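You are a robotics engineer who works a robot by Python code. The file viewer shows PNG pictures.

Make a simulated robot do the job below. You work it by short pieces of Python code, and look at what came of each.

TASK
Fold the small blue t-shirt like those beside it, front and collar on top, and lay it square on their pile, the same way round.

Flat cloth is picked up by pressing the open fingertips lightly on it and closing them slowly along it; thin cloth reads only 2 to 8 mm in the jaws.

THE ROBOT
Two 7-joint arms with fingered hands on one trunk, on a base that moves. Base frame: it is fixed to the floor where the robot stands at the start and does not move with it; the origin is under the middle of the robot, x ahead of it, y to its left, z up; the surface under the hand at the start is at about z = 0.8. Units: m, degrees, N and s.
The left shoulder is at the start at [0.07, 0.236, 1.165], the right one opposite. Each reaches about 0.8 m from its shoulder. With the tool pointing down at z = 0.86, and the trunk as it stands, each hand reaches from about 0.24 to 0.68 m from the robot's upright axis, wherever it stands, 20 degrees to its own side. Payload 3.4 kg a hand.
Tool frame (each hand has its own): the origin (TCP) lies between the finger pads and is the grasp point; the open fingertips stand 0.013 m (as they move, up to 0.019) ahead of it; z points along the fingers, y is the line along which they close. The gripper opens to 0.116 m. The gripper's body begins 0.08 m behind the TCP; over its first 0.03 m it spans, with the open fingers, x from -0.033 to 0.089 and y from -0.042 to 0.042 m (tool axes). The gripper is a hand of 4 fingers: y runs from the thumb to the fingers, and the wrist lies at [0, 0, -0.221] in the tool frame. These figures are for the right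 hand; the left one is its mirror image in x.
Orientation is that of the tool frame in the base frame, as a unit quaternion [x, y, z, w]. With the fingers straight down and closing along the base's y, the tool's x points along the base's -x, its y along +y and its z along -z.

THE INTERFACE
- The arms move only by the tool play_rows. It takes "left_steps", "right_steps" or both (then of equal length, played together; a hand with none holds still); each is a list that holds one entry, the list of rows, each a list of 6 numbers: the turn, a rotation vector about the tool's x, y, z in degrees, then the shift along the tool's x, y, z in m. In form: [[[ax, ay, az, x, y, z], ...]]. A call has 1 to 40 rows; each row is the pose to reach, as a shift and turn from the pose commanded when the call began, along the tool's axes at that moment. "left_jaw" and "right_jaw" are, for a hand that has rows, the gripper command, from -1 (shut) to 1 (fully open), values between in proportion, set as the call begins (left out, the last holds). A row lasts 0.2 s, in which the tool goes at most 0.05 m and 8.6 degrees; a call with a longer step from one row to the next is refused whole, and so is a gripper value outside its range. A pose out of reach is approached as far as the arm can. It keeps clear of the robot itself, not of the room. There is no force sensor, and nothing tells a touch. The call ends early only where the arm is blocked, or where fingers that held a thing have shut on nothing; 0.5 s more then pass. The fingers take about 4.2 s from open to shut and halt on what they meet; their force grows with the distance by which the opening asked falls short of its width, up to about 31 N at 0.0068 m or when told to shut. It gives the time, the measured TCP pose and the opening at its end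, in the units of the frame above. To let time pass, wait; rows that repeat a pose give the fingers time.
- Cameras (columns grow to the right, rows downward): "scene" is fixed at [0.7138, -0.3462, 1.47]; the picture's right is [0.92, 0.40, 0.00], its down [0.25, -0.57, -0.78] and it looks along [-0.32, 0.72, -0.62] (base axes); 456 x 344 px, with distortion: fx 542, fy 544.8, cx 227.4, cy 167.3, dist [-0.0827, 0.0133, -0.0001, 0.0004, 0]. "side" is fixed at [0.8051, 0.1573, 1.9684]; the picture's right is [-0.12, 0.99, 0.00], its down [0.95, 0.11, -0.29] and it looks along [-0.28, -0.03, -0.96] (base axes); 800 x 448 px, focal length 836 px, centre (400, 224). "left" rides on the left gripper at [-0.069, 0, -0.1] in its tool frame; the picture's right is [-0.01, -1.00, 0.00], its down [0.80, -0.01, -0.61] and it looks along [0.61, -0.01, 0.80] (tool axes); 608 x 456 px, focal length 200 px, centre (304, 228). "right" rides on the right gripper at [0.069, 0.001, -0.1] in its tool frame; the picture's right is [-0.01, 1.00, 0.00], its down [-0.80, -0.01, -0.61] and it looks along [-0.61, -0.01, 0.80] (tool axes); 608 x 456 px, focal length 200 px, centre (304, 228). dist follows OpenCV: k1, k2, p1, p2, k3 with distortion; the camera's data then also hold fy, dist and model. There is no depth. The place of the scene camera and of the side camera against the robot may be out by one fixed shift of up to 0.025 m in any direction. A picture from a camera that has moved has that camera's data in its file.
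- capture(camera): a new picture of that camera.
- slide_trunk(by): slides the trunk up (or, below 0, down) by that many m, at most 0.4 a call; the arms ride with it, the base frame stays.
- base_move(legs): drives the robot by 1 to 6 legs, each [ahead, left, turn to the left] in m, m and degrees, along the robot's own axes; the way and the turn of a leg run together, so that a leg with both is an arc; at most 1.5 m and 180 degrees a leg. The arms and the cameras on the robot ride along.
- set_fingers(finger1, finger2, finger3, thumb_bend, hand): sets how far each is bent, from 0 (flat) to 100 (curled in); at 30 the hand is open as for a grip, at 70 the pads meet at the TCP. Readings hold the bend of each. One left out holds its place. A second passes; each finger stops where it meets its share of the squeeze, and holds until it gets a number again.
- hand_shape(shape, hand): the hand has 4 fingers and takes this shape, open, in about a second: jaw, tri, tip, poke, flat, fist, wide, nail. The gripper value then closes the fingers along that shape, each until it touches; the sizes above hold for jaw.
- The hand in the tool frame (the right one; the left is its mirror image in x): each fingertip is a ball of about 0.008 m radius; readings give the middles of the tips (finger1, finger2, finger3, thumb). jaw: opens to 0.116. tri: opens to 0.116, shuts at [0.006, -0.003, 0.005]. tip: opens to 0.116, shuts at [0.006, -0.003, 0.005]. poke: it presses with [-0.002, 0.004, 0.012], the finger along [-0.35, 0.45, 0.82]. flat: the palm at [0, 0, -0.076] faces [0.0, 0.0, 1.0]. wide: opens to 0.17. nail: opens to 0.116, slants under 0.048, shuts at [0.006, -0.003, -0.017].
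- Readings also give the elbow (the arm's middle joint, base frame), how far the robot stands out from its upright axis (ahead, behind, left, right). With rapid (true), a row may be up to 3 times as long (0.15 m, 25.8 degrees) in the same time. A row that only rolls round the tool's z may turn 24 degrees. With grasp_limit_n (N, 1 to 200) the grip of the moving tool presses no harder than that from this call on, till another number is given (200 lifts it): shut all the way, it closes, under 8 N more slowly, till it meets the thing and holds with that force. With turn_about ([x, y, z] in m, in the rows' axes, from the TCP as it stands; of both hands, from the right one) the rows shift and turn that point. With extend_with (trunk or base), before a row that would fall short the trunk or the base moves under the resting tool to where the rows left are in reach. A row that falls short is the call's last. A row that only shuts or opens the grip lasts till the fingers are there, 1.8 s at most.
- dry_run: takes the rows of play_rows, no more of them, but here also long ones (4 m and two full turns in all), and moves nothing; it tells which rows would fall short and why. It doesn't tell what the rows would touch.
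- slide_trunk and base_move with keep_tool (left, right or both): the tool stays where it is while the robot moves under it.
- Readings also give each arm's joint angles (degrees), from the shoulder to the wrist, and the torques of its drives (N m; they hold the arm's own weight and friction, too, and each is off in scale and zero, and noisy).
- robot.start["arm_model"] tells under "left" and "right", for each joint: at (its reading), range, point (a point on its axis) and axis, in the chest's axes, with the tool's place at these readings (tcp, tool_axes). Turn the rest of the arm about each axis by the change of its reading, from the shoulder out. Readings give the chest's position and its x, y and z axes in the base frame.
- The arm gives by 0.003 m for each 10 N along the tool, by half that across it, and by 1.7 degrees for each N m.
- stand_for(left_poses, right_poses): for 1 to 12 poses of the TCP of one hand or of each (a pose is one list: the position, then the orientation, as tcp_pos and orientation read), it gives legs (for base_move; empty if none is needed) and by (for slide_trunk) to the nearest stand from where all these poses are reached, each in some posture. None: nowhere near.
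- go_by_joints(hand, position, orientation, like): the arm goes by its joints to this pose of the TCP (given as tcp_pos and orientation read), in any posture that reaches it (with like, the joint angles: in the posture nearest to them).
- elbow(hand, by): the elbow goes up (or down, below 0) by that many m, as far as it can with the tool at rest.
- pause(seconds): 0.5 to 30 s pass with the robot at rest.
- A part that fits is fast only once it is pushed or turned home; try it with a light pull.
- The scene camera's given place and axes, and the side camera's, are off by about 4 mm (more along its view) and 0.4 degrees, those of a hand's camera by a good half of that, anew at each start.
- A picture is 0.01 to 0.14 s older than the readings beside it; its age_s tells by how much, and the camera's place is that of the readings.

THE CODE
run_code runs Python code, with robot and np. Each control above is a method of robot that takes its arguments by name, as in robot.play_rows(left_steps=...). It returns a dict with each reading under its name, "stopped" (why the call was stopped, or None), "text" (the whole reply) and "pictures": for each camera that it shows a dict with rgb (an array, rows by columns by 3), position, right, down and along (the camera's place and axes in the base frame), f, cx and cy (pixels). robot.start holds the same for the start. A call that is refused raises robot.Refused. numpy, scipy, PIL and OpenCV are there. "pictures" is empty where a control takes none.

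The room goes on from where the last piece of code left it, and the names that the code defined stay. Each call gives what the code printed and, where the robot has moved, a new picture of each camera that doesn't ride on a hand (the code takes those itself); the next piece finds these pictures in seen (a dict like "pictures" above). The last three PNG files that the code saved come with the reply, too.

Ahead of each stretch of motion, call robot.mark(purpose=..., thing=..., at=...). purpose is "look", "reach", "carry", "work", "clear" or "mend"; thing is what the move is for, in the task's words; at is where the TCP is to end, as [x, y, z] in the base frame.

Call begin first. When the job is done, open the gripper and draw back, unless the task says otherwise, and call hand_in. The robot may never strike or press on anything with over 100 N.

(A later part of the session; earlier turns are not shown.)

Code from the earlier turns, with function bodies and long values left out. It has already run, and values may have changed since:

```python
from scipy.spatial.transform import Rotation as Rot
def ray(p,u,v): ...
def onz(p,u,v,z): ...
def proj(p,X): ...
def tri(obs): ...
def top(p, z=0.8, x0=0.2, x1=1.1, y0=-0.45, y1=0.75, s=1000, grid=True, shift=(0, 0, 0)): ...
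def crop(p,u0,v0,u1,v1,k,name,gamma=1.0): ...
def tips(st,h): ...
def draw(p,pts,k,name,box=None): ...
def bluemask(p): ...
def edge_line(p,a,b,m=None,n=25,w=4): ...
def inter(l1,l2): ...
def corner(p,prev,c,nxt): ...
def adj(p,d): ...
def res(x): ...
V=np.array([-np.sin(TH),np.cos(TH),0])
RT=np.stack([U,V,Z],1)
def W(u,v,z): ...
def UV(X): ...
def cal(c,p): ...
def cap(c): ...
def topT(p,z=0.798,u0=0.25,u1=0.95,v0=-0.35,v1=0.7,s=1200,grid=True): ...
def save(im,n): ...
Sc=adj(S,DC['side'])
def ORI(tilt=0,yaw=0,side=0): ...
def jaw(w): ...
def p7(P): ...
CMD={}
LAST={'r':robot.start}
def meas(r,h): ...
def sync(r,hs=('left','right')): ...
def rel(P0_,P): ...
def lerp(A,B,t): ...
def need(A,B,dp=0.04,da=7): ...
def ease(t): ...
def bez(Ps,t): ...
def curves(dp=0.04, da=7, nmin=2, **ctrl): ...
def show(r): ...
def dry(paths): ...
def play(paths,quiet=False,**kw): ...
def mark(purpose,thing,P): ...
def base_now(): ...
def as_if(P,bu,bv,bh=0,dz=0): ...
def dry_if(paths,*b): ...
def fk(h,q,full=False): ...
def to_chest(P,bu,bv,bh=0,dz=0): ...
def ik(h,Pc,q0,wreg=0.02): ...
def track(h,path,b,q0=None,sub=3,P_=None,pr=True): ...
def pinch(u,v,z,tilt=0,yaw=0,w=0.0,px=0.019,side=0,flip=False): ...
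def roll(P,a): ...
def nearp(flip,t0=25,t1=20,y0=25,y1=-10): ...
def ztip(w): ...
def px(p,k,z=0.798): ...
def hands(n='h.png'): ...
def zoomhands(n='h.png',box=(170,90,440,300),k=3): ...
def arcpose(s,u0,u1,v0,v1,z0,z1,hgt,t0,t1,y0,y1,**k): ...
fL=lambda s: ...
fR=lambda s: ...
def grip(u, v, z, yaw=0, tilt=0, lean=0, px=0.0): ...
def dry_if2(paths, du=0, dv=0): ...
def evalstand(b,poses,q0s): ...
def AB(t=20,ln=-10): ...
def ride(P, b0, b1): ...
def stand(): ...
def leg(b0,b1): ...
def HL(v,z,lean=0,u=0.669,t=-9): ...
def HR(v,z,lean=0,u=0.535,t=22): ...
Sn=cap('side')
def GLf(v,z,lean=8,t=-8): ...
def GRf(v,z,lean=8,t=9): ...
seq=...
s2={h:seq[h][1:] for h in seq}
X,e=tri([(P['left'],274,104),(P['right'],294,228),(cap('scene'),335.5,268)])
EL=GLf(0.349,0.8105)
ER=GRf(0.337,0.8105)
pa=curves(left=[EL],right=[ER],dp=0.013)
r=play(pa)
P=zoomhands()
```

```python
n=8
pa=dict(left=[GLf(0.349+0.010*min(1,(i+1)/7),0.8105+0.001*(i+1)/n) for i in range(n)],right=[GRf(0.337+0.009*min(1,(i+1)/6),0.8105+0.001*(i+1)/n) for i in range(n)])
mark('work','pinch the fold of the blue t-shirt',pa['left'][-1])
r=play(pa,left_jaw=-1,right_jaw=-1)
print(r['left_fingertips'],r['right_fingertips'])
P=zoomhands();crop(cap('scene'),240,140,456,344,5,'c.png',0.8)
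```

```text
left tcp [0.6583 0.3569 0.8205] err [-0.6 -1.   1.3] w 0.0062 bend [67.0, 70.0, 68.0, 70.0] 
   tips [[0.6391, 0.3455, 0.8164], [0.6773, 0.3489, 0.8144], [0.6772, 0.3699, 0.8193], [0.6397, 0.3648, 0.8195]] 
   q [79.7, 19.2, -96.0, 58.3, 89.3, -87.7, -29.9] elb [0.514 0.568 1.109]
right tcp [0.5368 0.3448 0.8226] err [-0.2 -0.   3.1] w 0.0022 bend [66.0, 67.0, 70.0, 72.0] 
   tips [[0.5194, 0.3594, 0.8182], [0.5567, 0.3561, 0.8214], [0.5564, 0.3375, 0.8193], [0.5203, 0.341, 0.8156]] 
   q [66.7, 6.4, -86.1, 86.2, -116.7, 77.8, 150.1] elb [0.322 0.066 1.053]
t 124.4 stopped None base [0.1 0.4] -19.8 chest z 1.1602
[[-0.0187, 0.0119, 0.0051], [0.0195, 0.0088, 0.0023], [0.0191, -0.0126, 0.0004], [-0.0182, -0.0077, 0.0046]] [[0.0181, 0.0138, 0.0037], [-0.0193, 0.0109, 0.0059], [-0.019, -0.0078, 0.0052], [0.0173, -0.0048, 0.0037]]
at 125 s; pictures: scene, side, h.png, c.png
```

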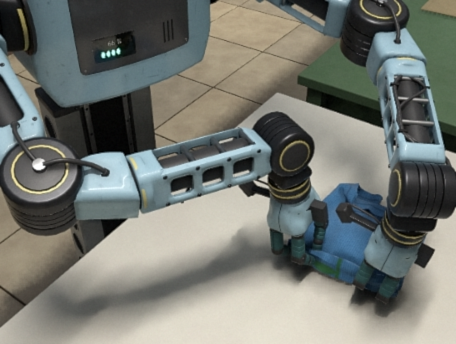

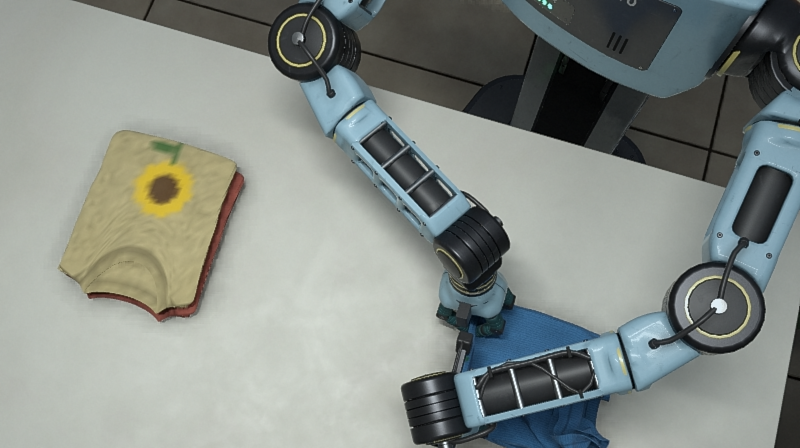

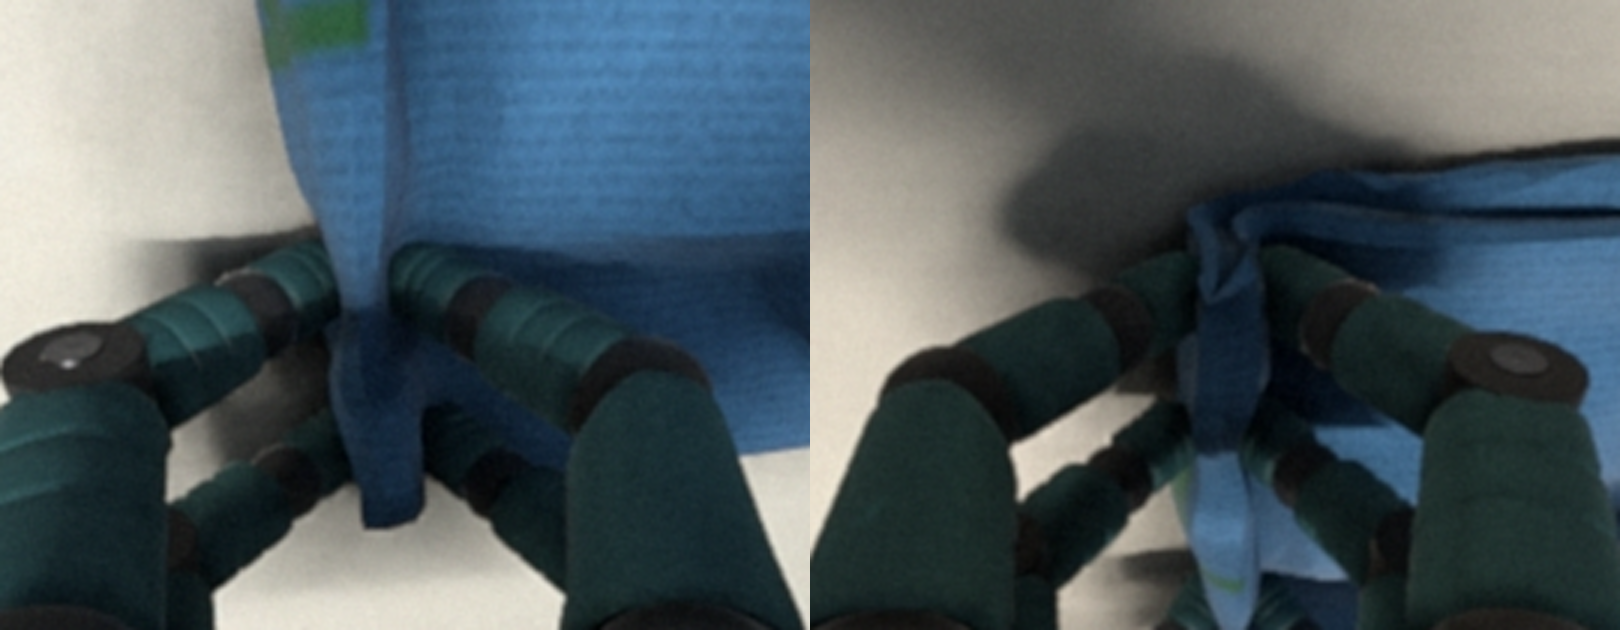

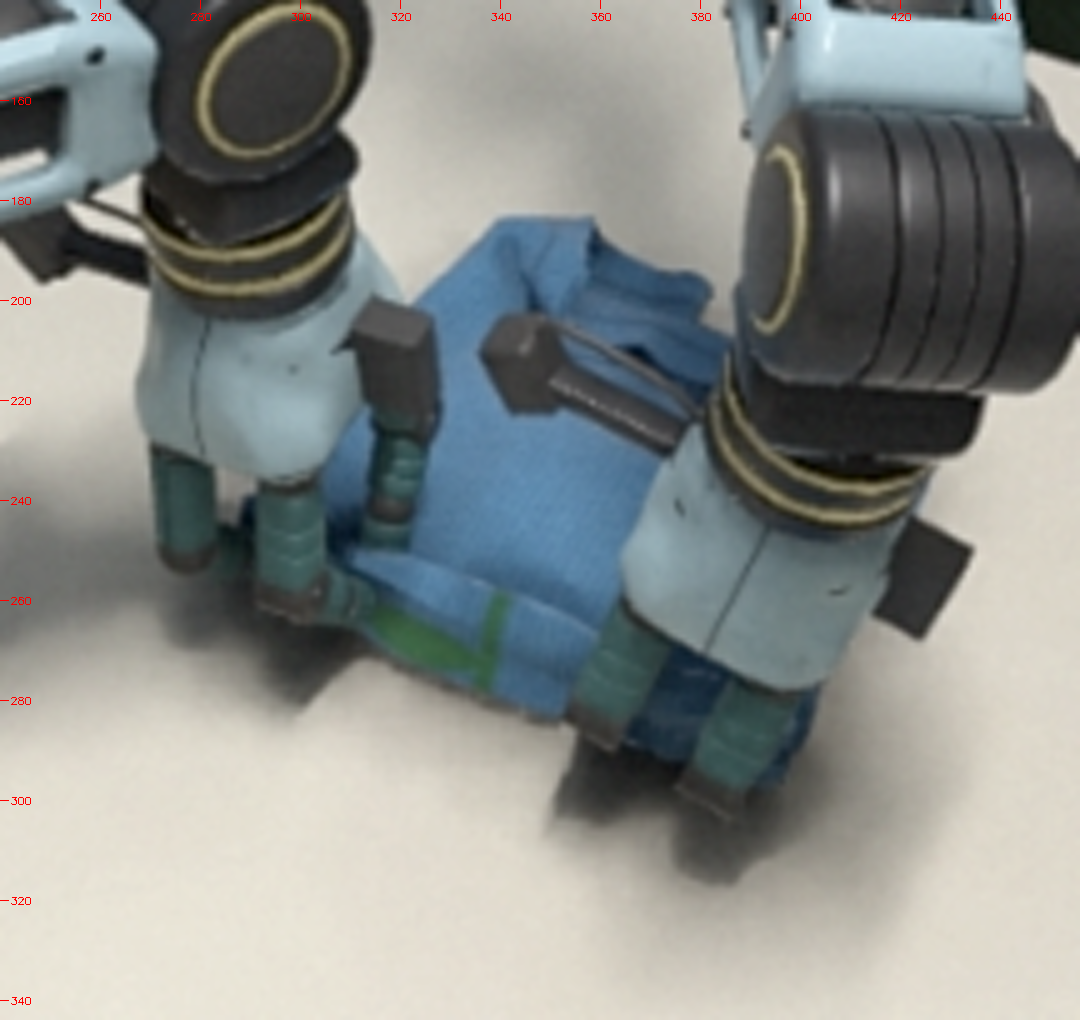

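```python
G0=(W(0.598,0.353,0.817),RT.copy())
REL={h:(G0[1].T@(CMD[h][0]-G0[0]),G0[1].T@CMD[h][1]) for h in CMD}
def both(u,v,z,yaw=0,lean=0,roll=0):
    # the held edge: its middle at u,v,z, turned by yaw, the hands leaned about the edge (0 = as gripped)
    Rg=RT@Rot.from_euler('z',yaw,degrees=True).as_matrix()@Rot.from_euler('y',roll,degrees=True).as_matrix()@Rot.from_euler('x',lean,degrees=True).as_matrix()
    return {h:(W(u,v,z)+Rg@REL[h][0],Rg@REL[h][1]) for h in REL}
GS=[np.array([0.598,0.353,0.817,0,0,0.])]
def gpath(ctrl,dp=0.025,da=6,nmin=2):
    Ps=[GS[-1]]+[np.array(list(c)+[0]*(6-len(c)),float) for c in ctrl]
    def bz(t):
        Q=list(Ps)
        while len(Q)>1: Q=[a+(b-a)*t for a,b in zip(Q[:-1],Q[1:])]
        return Q[0]
    for n in range(nmin,41):
        gs=[bz(ease((i+1)/n)) for i in range(n)];out={h:[both(*g)[h] for g in gs] for h in REL}
        if all(need(a,b,dp,da)<=1 for h,o in out.items() for a,b in zip([both(*GS[-1])[h]]+o[:-1],o)): return out,gs[-1]
    raise ValueError
pa,g=gpath([(0.598,0.357,0.90,0,-3),(0.598,0.385,1.02,0,-8),(0.598,0.39,1.085,0,-8)],dp=0.022)
print(len(pa['left']))
r=dry(pa)
if 'every row' in r['text']:
    mark('carry','folded blue t-shirt',pa['left'][-1])
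    r=play(pa);GS.append(g)
    print(r['left_fingertips'],r['right_fingertips'])
    P=hands();crop(cap('scene'),220,0,456,300,3,'c.png',0.8)
```

```text
17
every row is in reach
left fingertips at the last pose, as now bent (base frame): [[0.699, 0.258, 1.084], [0.737, 0.254, 1.082], [0.741, 0.274, 1.083], [0.703, 0.276, 1.084]]
right fingertips at the last pose, as now bent (base frame): [[0.583, 0.293, 1.082], [0.62, 0.283, 1.086], [0.616, 0.264, 1.087], [0.58, 0.274, 1.083]]
left tcp [0.6591 0.3949 1.0865] err [ 0.2 -0.2 -0. ] w 0.0059 bend [67.0, 70.0, 69.0, 70.0] 
   tips [[0.6399, 0.383, 1.0839], [0.6782, 0.3862, 1.0815], [0.6779, 0.406, 1.0819], [0.6404, 0.4009, 1.0849]] 
   q [106.6, 32.0, -89.2, 69.8, 106.8, -107.9, -29.1] elb [0.509 0.631 1.231]
right tcp [0.5379 0.3818 1.0884] err [ 0.9 -0.5 -0.2] w 0.0022 bend [66.0, 68.0, 70.0, 72.0] 
   tips [[0.5206, 0.3957, 1.082], [0.5579, 0.3927, 1.0857], [0.5574, 0.374, 1.0862], [0.5213, 0.3771, 1.082]] 
   q [102.9, -7.9, -76.1, 74.5, -89.0, 100.5, 153.7] elb [0.351 0.127 1.226]
t 128.7 stopped None base [0.1 0.4] -19.8 chest z 1.1594
[[-0.0187, 0.0119, 0.0051], [0.0195, 0.0088, 0.0023], [0.0193, -0.011, 0.0021], [-0.0183, -0.006, 0.0041]] [[0.0181, 0.0138, 0.0037], [-0.0193, 0.0109, 0.0059], [-0.019, -0.0078, 0.0052], [0.0173, -0.0048, 0.0037]]
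at 130 s; pictures: scene, side, h.png, c.png
```

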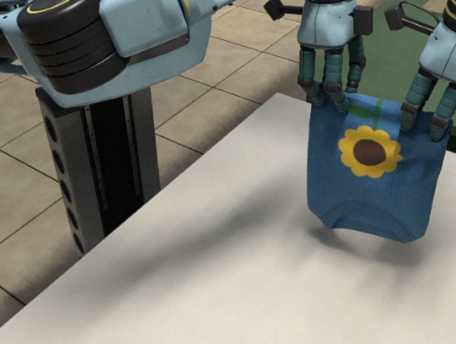

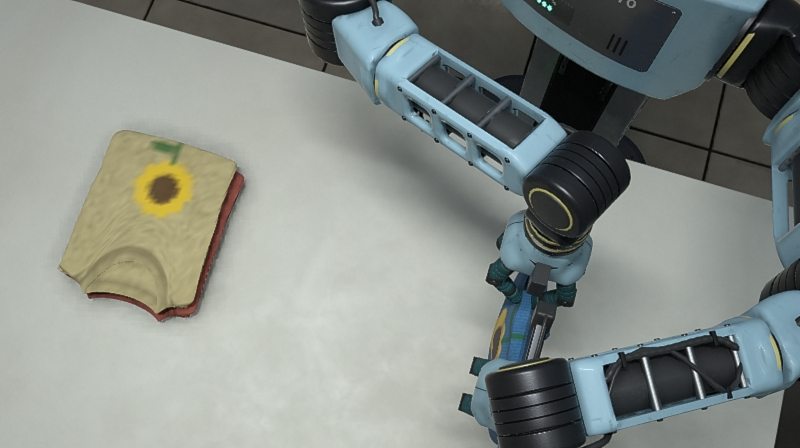

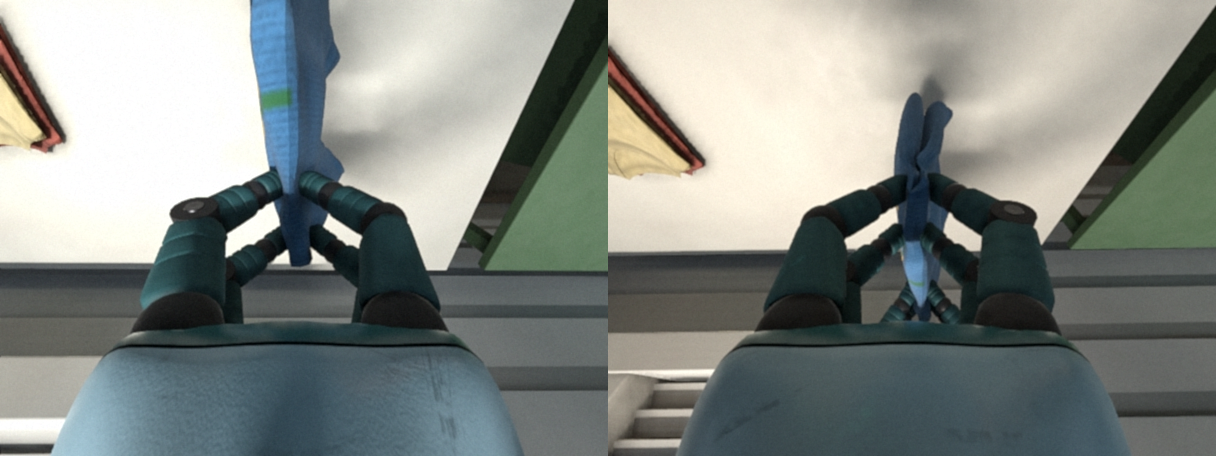

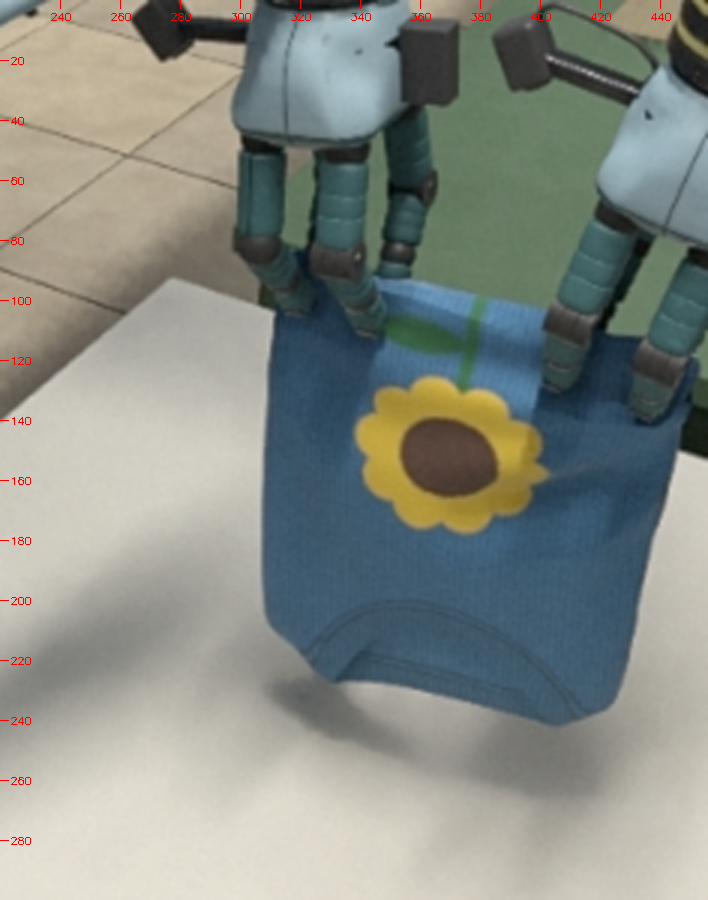

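```python
Cn=cap('scene')
def onv(p,u_,v_,v):
    o,d=ray(p,u_,v_);return o+d*(v-o@V)/(d@V)
for n_,uv in dict(tipN=(331,227),tipF=(406,241.5),shN=(309,205),shF=(425,234),topmid=(380,99),topN=(313,83),topF=(453,119),midN=(308,160),midF=(441,170)).items(): print(n_,UV(onv(Cn,*uv,0.385)).round(3))
def gseq(gs): return {h:[both(*g)[h] for g in gs] for h in REL}
# turn while the base stands at (0.1,0.4,-20), then the lay-down from a stand before the pile
for bF in[(-0.04,-0.13,0),(0.0,-0.13,0),(0.03,-0.13,0)]:
    lay=gseq([(0.66,-0.13,1.10,90,-30),(0.62,-0.13,1.06,90,-40),(0.53,-0.13,0.96,90,-45),(0.45,-0.13,0.86,90,-50)])
    print(bF)
    for h in lay: track(h,lay[h],bF,q0=dict(left=[95,35,-95,85,80,-75,50],right=[95,30,-100,85,-95,75,60])[h])
print([UV(both(0.45,-0.13,0.86,90,-50)[h][1][:,2]).round(2) for h in REL])
```

```text
tipN [0.564 0.385 0.857]
tipF [0.68  0.385 0.893]
shN [0.522 0.385 0.883]
shF [0.701 0.385 0.92 ]
topmid [0.6   0.385 1.104]
topN [0.506 0.385 1.096]
topF [0.692 0.385 1.109]
midN [0.511 0.385 0.968]
midF [0.696 0.385 1.033]
(-0.04, -0.13, 0)
   left [103.  -3. -84.  22.  89. -81.  24.] err 0.2 margin 20 elbow [0.33 0.19 0.06]
   left [ 98.  22. -88.  74.  75. -71.  52.] err 0.0 margin 44 elbow [0.33 0.31 0.04]
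   left [ 86.  35. -91. 107.  52. -69.  76.] err 0.0 margin 37 elbow [ 0.31  0.37 -0.02]
   left [ 64.  39. -93. 120.  21. -73.  89.] err 0.0 margin 24 elbow [ 0.27  0.39 -0.1 ]
   right [104.  -7. -88.  12. -86.  79.  19.] err 5.7 margin 10 elbow [ 0.33 -0.17  0.07]
   right [102.  21. -93.  70. -99.  68.  50.] err 0.0 margin 44 elbow [ 0.33 -0.31  0.05]
   right [  94.   35.  -98.  105. -123.   64.   77.] err 0.0 margin 39 elbow [ 0.31 -0.37  0.01]
   right [  81.   38. -108.  120. -153.   67.   98.] err 0.0 margin 11 elbow [ 0.3  -0.38 -0.04]
(0.0, -0.13, 0)
   left [104.  13. -88.  54.  90. -81.  40.] err 0.0 margin 34 elbow [0.33 0.27 0.07]
   left [101.  28. -90.  87.  76. -72.  60.] err 0.0 margin 43 elbow [0.32 0.34 0.05]
   left [ 88.  38. -93. 116.  51. -72.  82.] err 0.0 margin 28 elbow [ 0.3   0.38 -0.01]
   left [ 64.  41. -96. 128.  18. -78.  94.] err 0.0 margin 16 elbow [ 0.27  0.39 -0.1 ]
   right [106.  10. -91.  47. -86.  79.  36.] err 0.0 margin 33 elbow [ 0.33 -0.26  0.08]
   right [ 104.   27.  -94.   84. -100.   69.   58.] err 0.0 margin 46 elbow [ 0.32 -0.33  0.06]
   right [  95.   38. -100.  114. -125.   67.   83.] err 0.0 margin 30 elbow [ 0.3  -0.38  0.02]
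   right [  82.   39. -111.  128. -156.   72.  104.] err 0.1 margin 8 elbow [ 0.29 -0.39 -0.04]
(0.03, -0.13, 0)
   left [105.  19. -89.  67.  90. -81.  48.] err 0.0 margin 34 elbow [0.33 0.3  0.07]
   left [102.  31. -92.  95.  75. -73.  65.] err 0.0 margin 42 elbow [0.31 0.35 0.05]
   left [ 89.  40. -95. 123.  50. -74.  87.] err 0.0 margin 21 elbow [ 0.3   0.39 -0.01]
   left [ 64.  41. -99. 133.  15. -82.  97.] err 0.0 margin 11 elbow [ 0.27  0.39 -0.1 ]
   right [108.  17. -92.  62. -86.  79.  44.] err 0.0 margin 36 elbow [ 0.32 -0.29  0.08]
   right [ 106.   30.  -95.   93. -101.   70.   63.] err 0.0 margin 45 elbow [ 0.31 -0.35  0.07]
   right [  96.   40. -100.  121. -126.   69.   88.] err 0.0 margin 23 elbow [ 0.3  -0.39  0.02]
   right [  83.   38. -114.  133. -158.   76.  108.] err 0.1 margin 6 elbow [ 0.3  -0.39 -0.04]
[array([ 0.66, -0.14, -0.74]), array([ 0.66,  0.16, -0.73])]
at 132 s; pictures: none, as the robot has not moved
```

```python
P={c:cap(c) for c in['left','right','side']}
crop(P['left'],220,0,380,280,4,'a.png',0.7);crop(P['right'],250,70,380,330,4,'b.png',0.6)
for X in [W(0.564,0.385,0.857),W(0.52,0.385,0.87),W(0.68,0.385,0.86),W(0.68,0.42,0.86),W(0.6,0.42,0.86)]:
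    print(UV(X),proj(P['left'],X).round(),proj(P['right'],X).round())
```

```text
[0.564 0.385 0.857] [297.  80.] [305. 124.]
[0.52  0.385 0.87 ] [296.  33.] [305.  91.]
[0.68  0.385 0.86 ] [297. 167.] [306. 189.]
[0.68 0.42 0.86] [318. 167.] [324. 189.]
[0.6  0.42 0.86] [321. 111.] [327. 148.]
at 135 s; pictures: a.png, b.png
```

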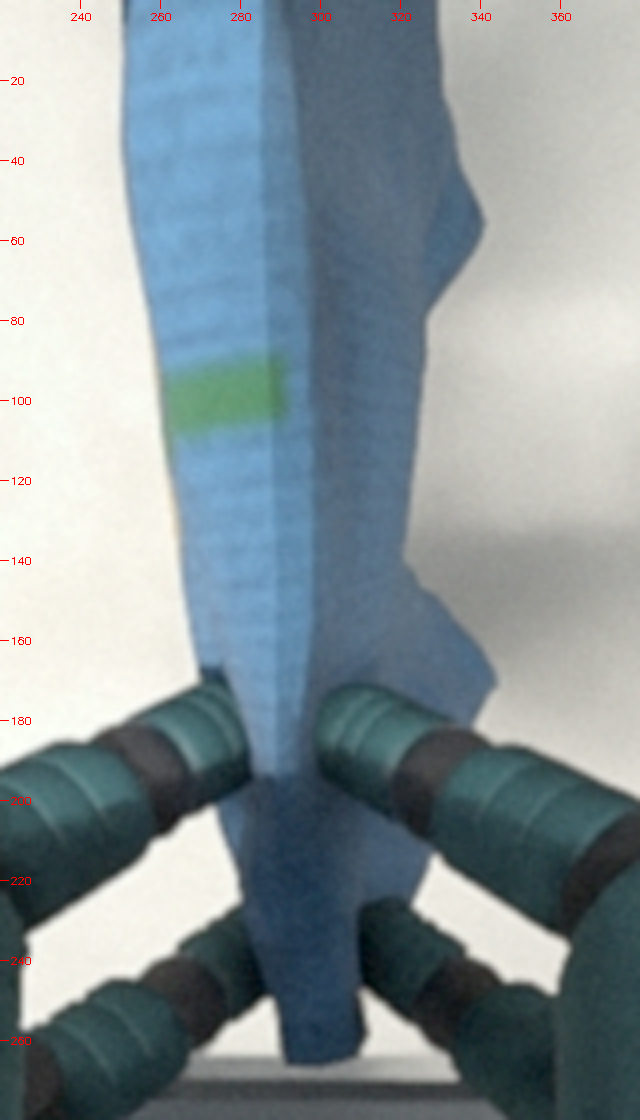

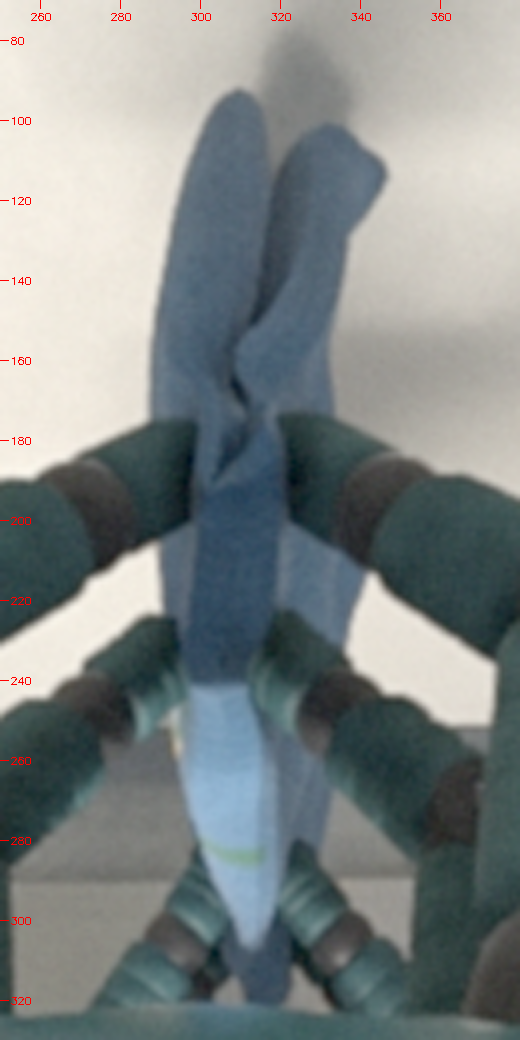

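```python
Cn=cap('scene')
X,e=tri([(P['left'],341,56),(P['right'],346.5,113)]);print('hem near bump',UV(X).round(3),e)
X,e=tri([(P['right'],310,92.5),(Cn,308.5,203)]);print('shoulder near',UV(X).round(3),e)
for z in(0.85,0.87,0.89):
    print(z,'far bump',UV(onz(P['left'],344,170,z)).round(3),'hem near',UV(onz(P['right'],332,101,z)).round(3),'tipN',UV(onz(Cn,331,227,z)).round(3),'tipF',UV(onz(Cn,406,241.5,z)).round(3),'shF',UV(onz(Cn,425,234,z)).round(3))
crop(Cn,295,170,450,260,8,'c.png',0.6)
```

```text
hem near bump [0.543 0.44  0.882] [array([ 0.1, -0. ]), array([-0.1,  0. ])]
shoulder near [0.519 0.391 0.881] [array([-0.2, -0.3]), array([ 0.2, -0. ])]
0.85 far bump [0.686 0.465 0.85 ] hem near [0.537 0.423 0.85 ] tipN [0.561 0.392 0.85 ] tipF [0.673 0.429 0.85 ] shF [0.693 0.462 0.85 ]
0.87 far bump [0.681 0.461 0.87 ] hem near [0.532 0.421 0.87 ] tipN [0.568 0.373 0.87 ] tipF [0.676 0.408 0.87 ] shF [0.695 0.44  0.87 ]
0.89 far bump [0.677 0.456 0.89 ] hem near [0.527 0.418 0.89 ] tipN [0.575 0.353 0.89 ] tipF [0.679 0.388 0.89 ] shF [0.698 0.418 0.89 ]
at 138 s; pictures: c.png
```

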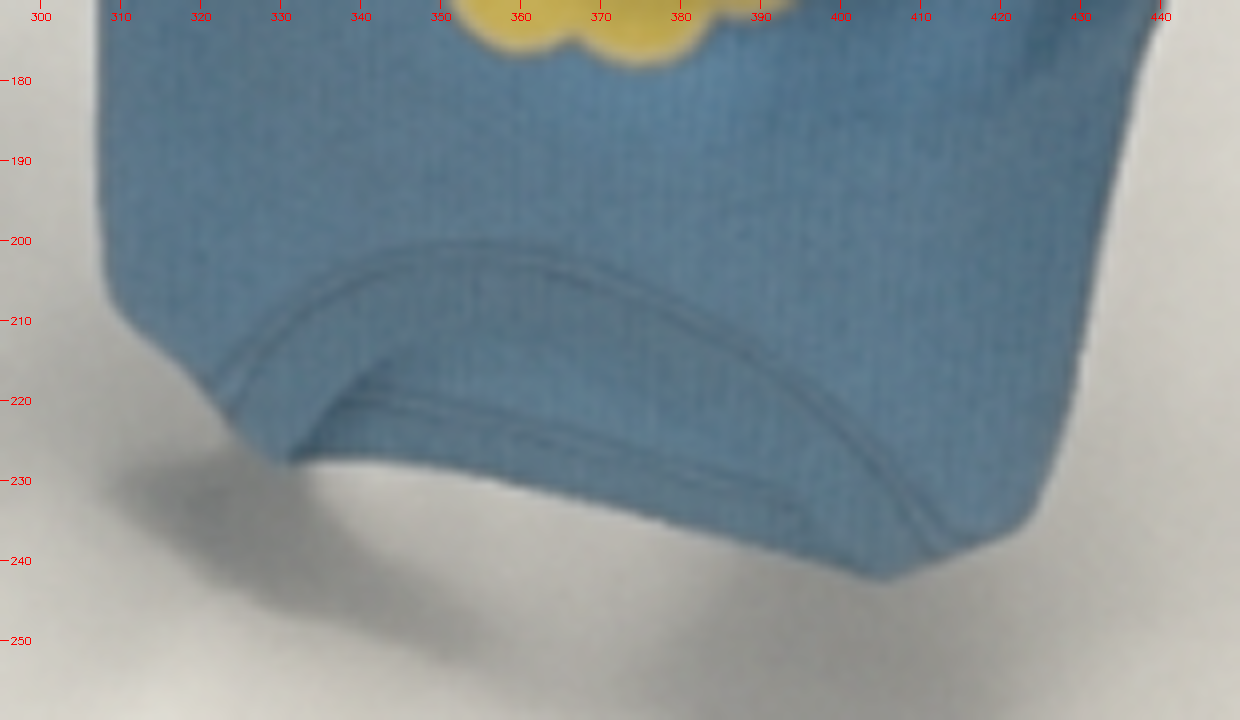

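```python
b0=stand();b0=(b0[0],b0[1],-20);bF=(0.02,-0.133,0)
a=np.radians(-20);gE=(b0[0]+0.675*np.cos(a),b0[1]+0.675*np.sin(a),1.10,71,-33)
pa,g=gpath([(0.66,0.28,1.105,35,-18),gE],dp=0.03,da=6)
print(len(pa['left']),g)
r=dry(pa)
if 'every row' in r['text']:
    mark('carry','folded blue t-shirt',both(0.695,-0.133,1.10,91,-33)['left'])
    r=play(pa);GS.append(g)
    lg=leg(b0,bF);print(lg)
    r=robot.base_move(legs=[lg]);LAST['r']=r;sync(r);show(r)
    P=hands()
```

```text
16 [  0.7337969    0.16924783   1.1         71.         -33.
   0.        ]
every row is in reach
left fingertips at the last pose, as now bent (base frame): [[0.778, 0.063, 1.102], [0.795, 0.097, 1.099], [0.78, 0.106, 1.09], [0.763, 0.073, 1.095]]
right fingertips at the last pose, as now bent (base frame): [[0.71, -0.037, 1.094], [0.729, -0.004, 1.099], [0.744, -0.013, 1.108], [0.725, -0.044, 1.103]]
left tcp [0.7486 0.228  1.0985] err [ 0.1 -0.6 -0.7] w 0.0065 bend [67.0, 70.0, 70.0, 72.0] 
   tips [[0.7547, 0.2056, 1.1021], [0.7644, 0.2426, 1.0977], [0.7482, 0.2483, 1.0913], [0.7383, 0.2129, 1.0941]] 
   q [106.6, 13.0, -92.2, 54.8, 91.1, -76.3, 41.8] elb [0.503 0.54  1.238]
right tcp [0.7198 0.1093 1.1062] err [ 0.7 -0.4 -0.3] w 0.0024 bend [66.0, 68.0, 70.0, 72.0] 
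   tips [[0.7056, 0.095, 1.0945], [0.7183, 0.1305, 1.1002], [0.7351, 0.1252, 1.1081], [0.7204, 0.0895, 1.1028]] 
   q [101.2, 9.6, -79.0, 46.5, -98.2, 81.3, 34.6] elb [0.331 0.046 1.219]
t 145.2 stopped None base [0.1 0.4] -19.8 chest z 1.1608
[0.01435003668921699, -0.5415633714382819, 20.0]
left tcp [ 0.6886 -0.0751  1.0989] err [0. 0. 0.] w 0.0065 bend [67.0, 70.0, 69.0, 72.0] 
   tips [[0.702, -0.0941, 1.1023], [0.6984, -0.056, 1.0982], [0.6793, -0.0562, 1.091], [0.6841, -0.0928, 1.0944]] 
   q [106.7, 12.4, -92.2, 54.0, 91.2, -76.9, 41.8] elb [0.352 0.133 1.238]
right tcp [ 0.7021 -0.1964  1.1059] err [0. 0. 0.] w 0.0024 bend [66.0, 68.0, 70.0, 72.0] 
   tips [[0.6938, -0.2147, 1.0941], [0.6935, -0.177, 1.1], [0.7103, -0.1768, 1.1081], [0.7095, -0.2159, 1.1021]] 
   q [101.0, 10.0, -78.9, 47.1, -98.1, 81.0, 34.7] elb [ 0.358 -0.389  1.219]
t 149.0 stopped None base [ 0.022 -0.135] -0.1 chest z 1.1608
at 149 s; pictures: scene, side, h.png
```

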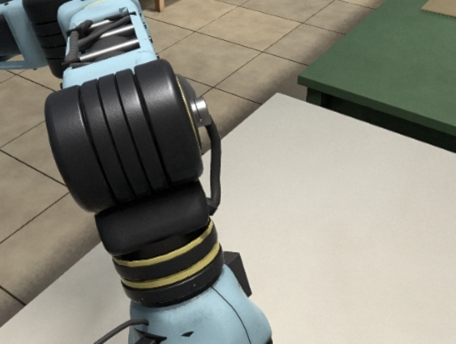

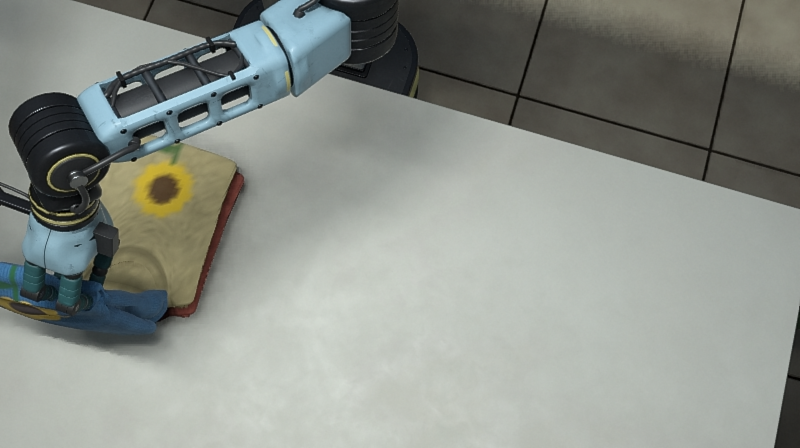

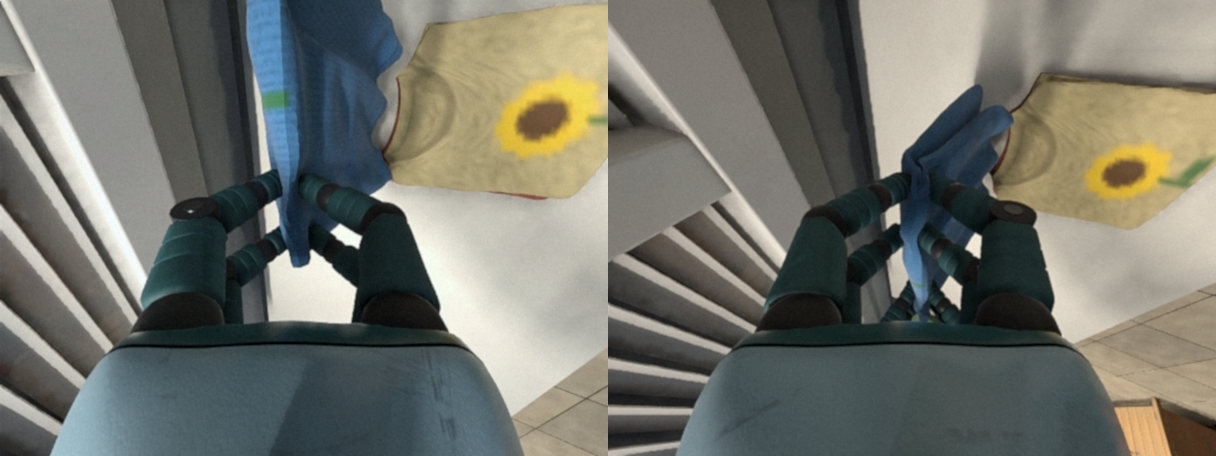

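```python
P={c:cap(c) for c in['left','right','side']}
crop(P['left'],230,0,470,270,4,'a.png',0.65);crop(P['right'],280,60,460,260,5,'b.png',0.65);crop(P['side'],0,230,260,370,5,'c.png',0.7)
mid=(meas(LAST['r'],'left')[0]+meas(LAST['r'],'right')[0])/2
ref=both(0.695,-0.133,1.10,91,-33);print(UV(mid-(ref['left'][0]+ref['right'][0])/2).round(4))
for h in REL: print(rel(ref[h],CMD[h]))
```

```text
[ 0.0003 -0.0027 -0.0005]
[0.12992752029471066, 0.17417204548857082, 0.17230266213883544, -0.002868435024674447, -0.0001912283301946668, 0.0006283571445588151]
[0.05941005960261739, -0.2835589772694404, 0.14793231238380092, 0.0025746134698698356, -0.0002712327874554877, 0.000444557948652087]
at 149 s; pictures: a.png, b.png, c.png
```

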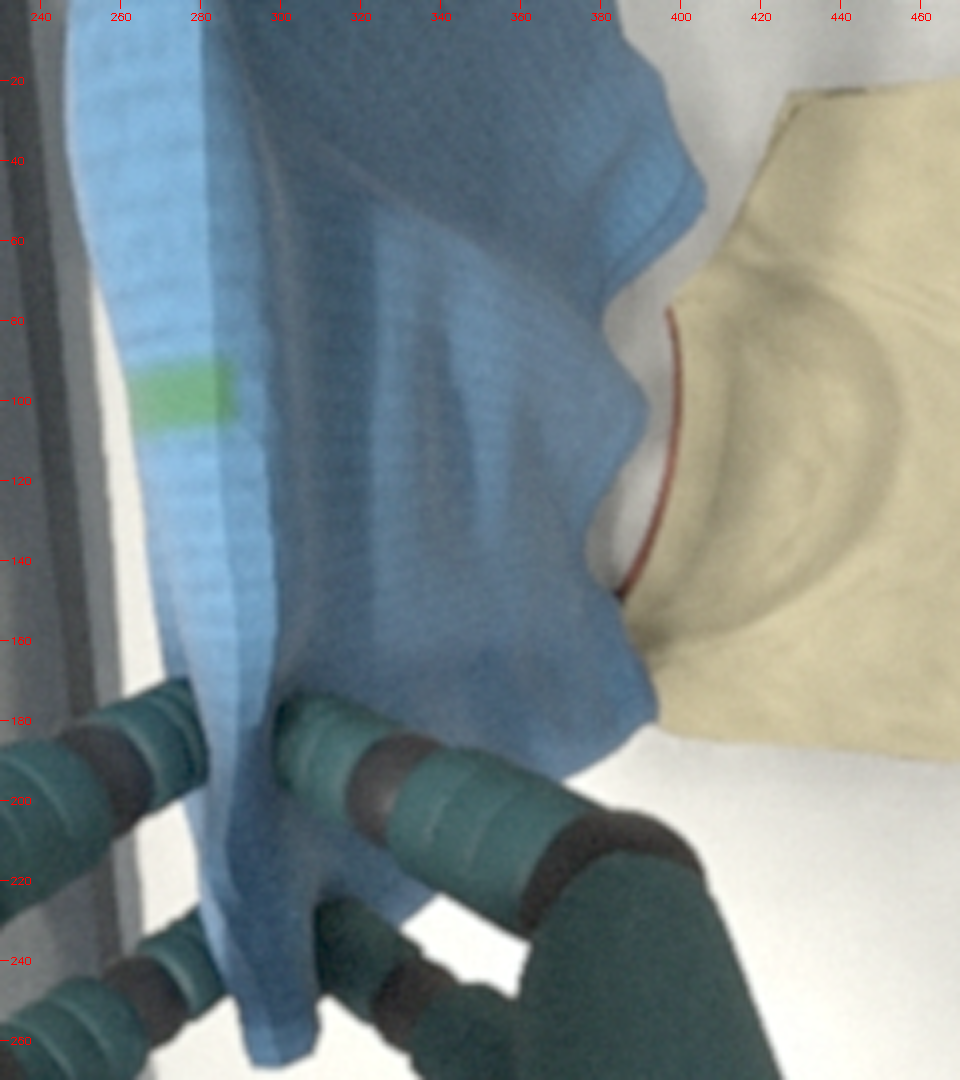

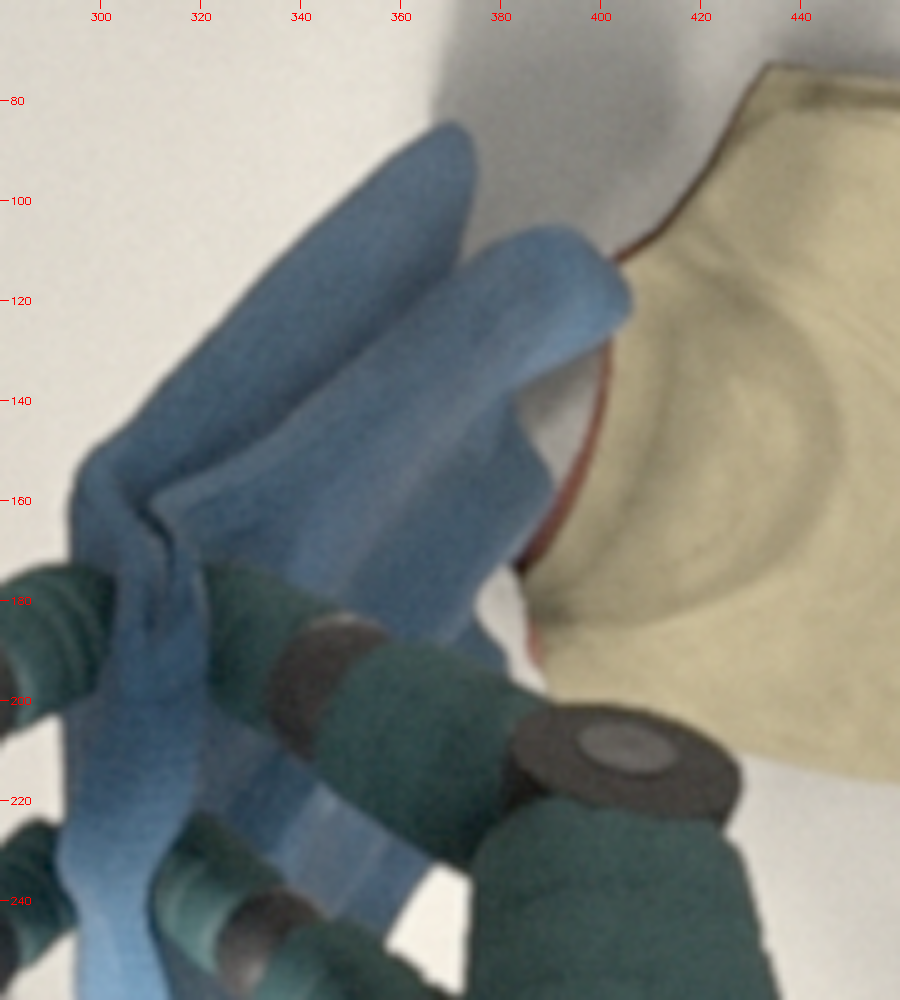

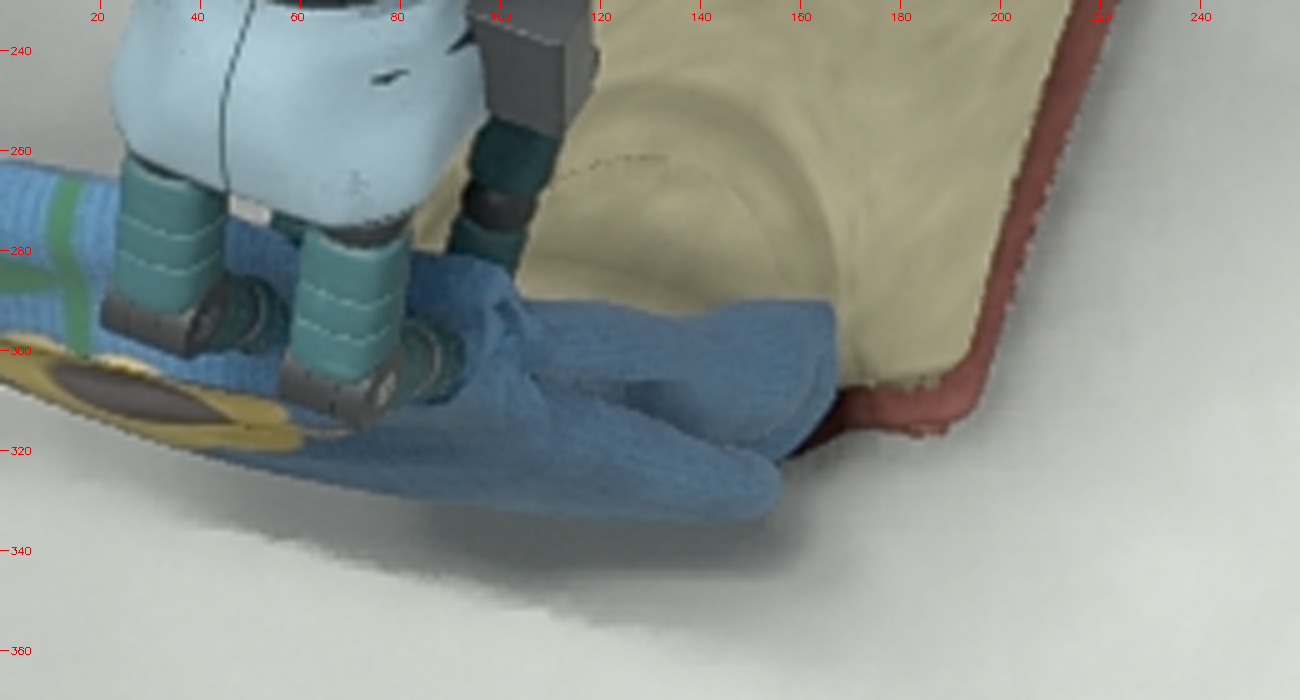

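```python
print(UV(tri([(P['left'],406,48),(P['right'],406,119)])[0]).round(3),UV(tri([(P['left'],391.5,102),(P['right'],390.5,158)])[0]).round(3),UV(tri([(P['left'],394,178),(P['side'],166,292)])[0]).round(3))
print('yellow tip',UV(tri([(P['left'],397.5,75),(Sc,86,292.5)])[0]).round(3),'flower',UV(tri([(P['right'],515,173),(Sc,163.5,189)])[0]).round(3),UV(tri([(P['left'],544,117),(Sc,163.5,189)])[0]).round(3))
GS.append(np.array([0.695,-0.1357,1.0995,91,-33,0]))
pa,g=gpath([(0.715,-0.134,1.05,91,-33),(0.70,-0.133,1.03,91,-35),(0.64,-0.133,1.035,91,-38),(0.585,-0.133,0.990,91,-42)],dp=0.014)
print(len(pa['left']),[UV((a[0]+b[0])/2)[[0,2]].round(3).tolist() for a,b in zip(pa['left'],pa['right'])])
r=dry(pa)
```

```text
[ 0.665 -0.193  0.893] [ 0.668 -0.144  0.897] [ 0.643 -0.051  0.884]
yellow tip [ 0.671 -0.177  0.828] flower [ 0.498 -0.127  0.831] [ 0.494 -0.133  0.818]
18 [[0.697, 1.096], [0.7, 1.089], [0.702, 1.081], [0.702, 1.073], [0.702, 1.065], [0.7, 1.058], [0.696, 1.052], [0.689, 1.046], [0.681, 1.041], [0.671, 1.036], [0.66, 1.032], [0.648, 1.027], [0.635, 1.022], [0.623, 1.017], [0.611, 1.011], [0.601, 1.004], [0.592, 0.998], [0.585, 0.993]]
every row is in reach
left fingertips at the last pose, as now bent (base frame): [[0.564, -0.199, 0.994], [0.568, -0.161, 0.99], [0.552, -0.158, 0.979], [0.548, -0.194, 0.984]]
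right fingertips at the last pose, as now bent (base frame): [[0.534, -0.316, 0.984], [0.541, -0.279, 0.99], [0.555, -0.281, 1.0], [0.549, -0.319, 0.995]]
at 149 s; pictures: scene, side
```

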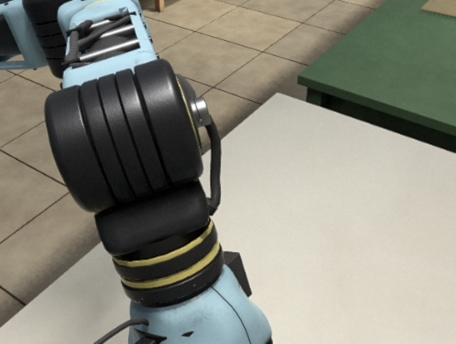

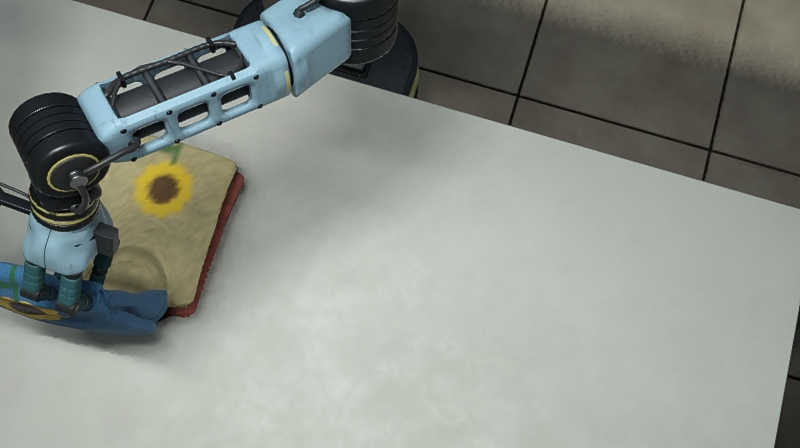

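```python
mark('carry','folded blue t-shirt onto the pile',pa['left'][-1])
r=play(pa);GS.append(g)
P=hands();Sn=cap('side');crop(Sn,0,130,280,370,4,'c.png',0.8);save(topT(Sn,0.838,0.38,0.75,-0.3,0.03,2600),'a.png')
```

```text
left tcp [ 0.5791 -0.0717  0.9881] err [ 0.3  0.5 -0.3] w 0.0065 bend [67.0, 70.0, 70.0, 72.0] 
   tips [[0.5918, -0.0908, 0.9935], [0.5888, -0.0526, 0.9889], [0.5727, -0.0526, 0.9805], [0.5753, -0.0894, 0.9829]] 
   q [103.5, 33.9, -103.0, 106.9, 66.9, -65.4, 78.9] elb [0.328 0.232 1.21 ]
right tcp [ 0.59   -0.1936  0.9969] err [-0.4  0.4 -0.4] w 0.0024 bend [67.0, 69.0, 70.0, 72.0] 
   tips [[0.5835, -0.2119, 0.984], [0.5824, -0.1741, 0.9897], [0.5978, -0.174, 1.0], [0.5978, -0.2131, 0.9943]] 
   q [90.1, 35.0, -86.6, 104.3, -117.8, 72.5, 69.4] elb [ 0.331 -0.503  1.162]
t 154.4 stopped None base [ 0.022 -0.135] -0.1 chest z 1.16
at 155 s; pictures: scene, side, h.png, c.png, a.png
```

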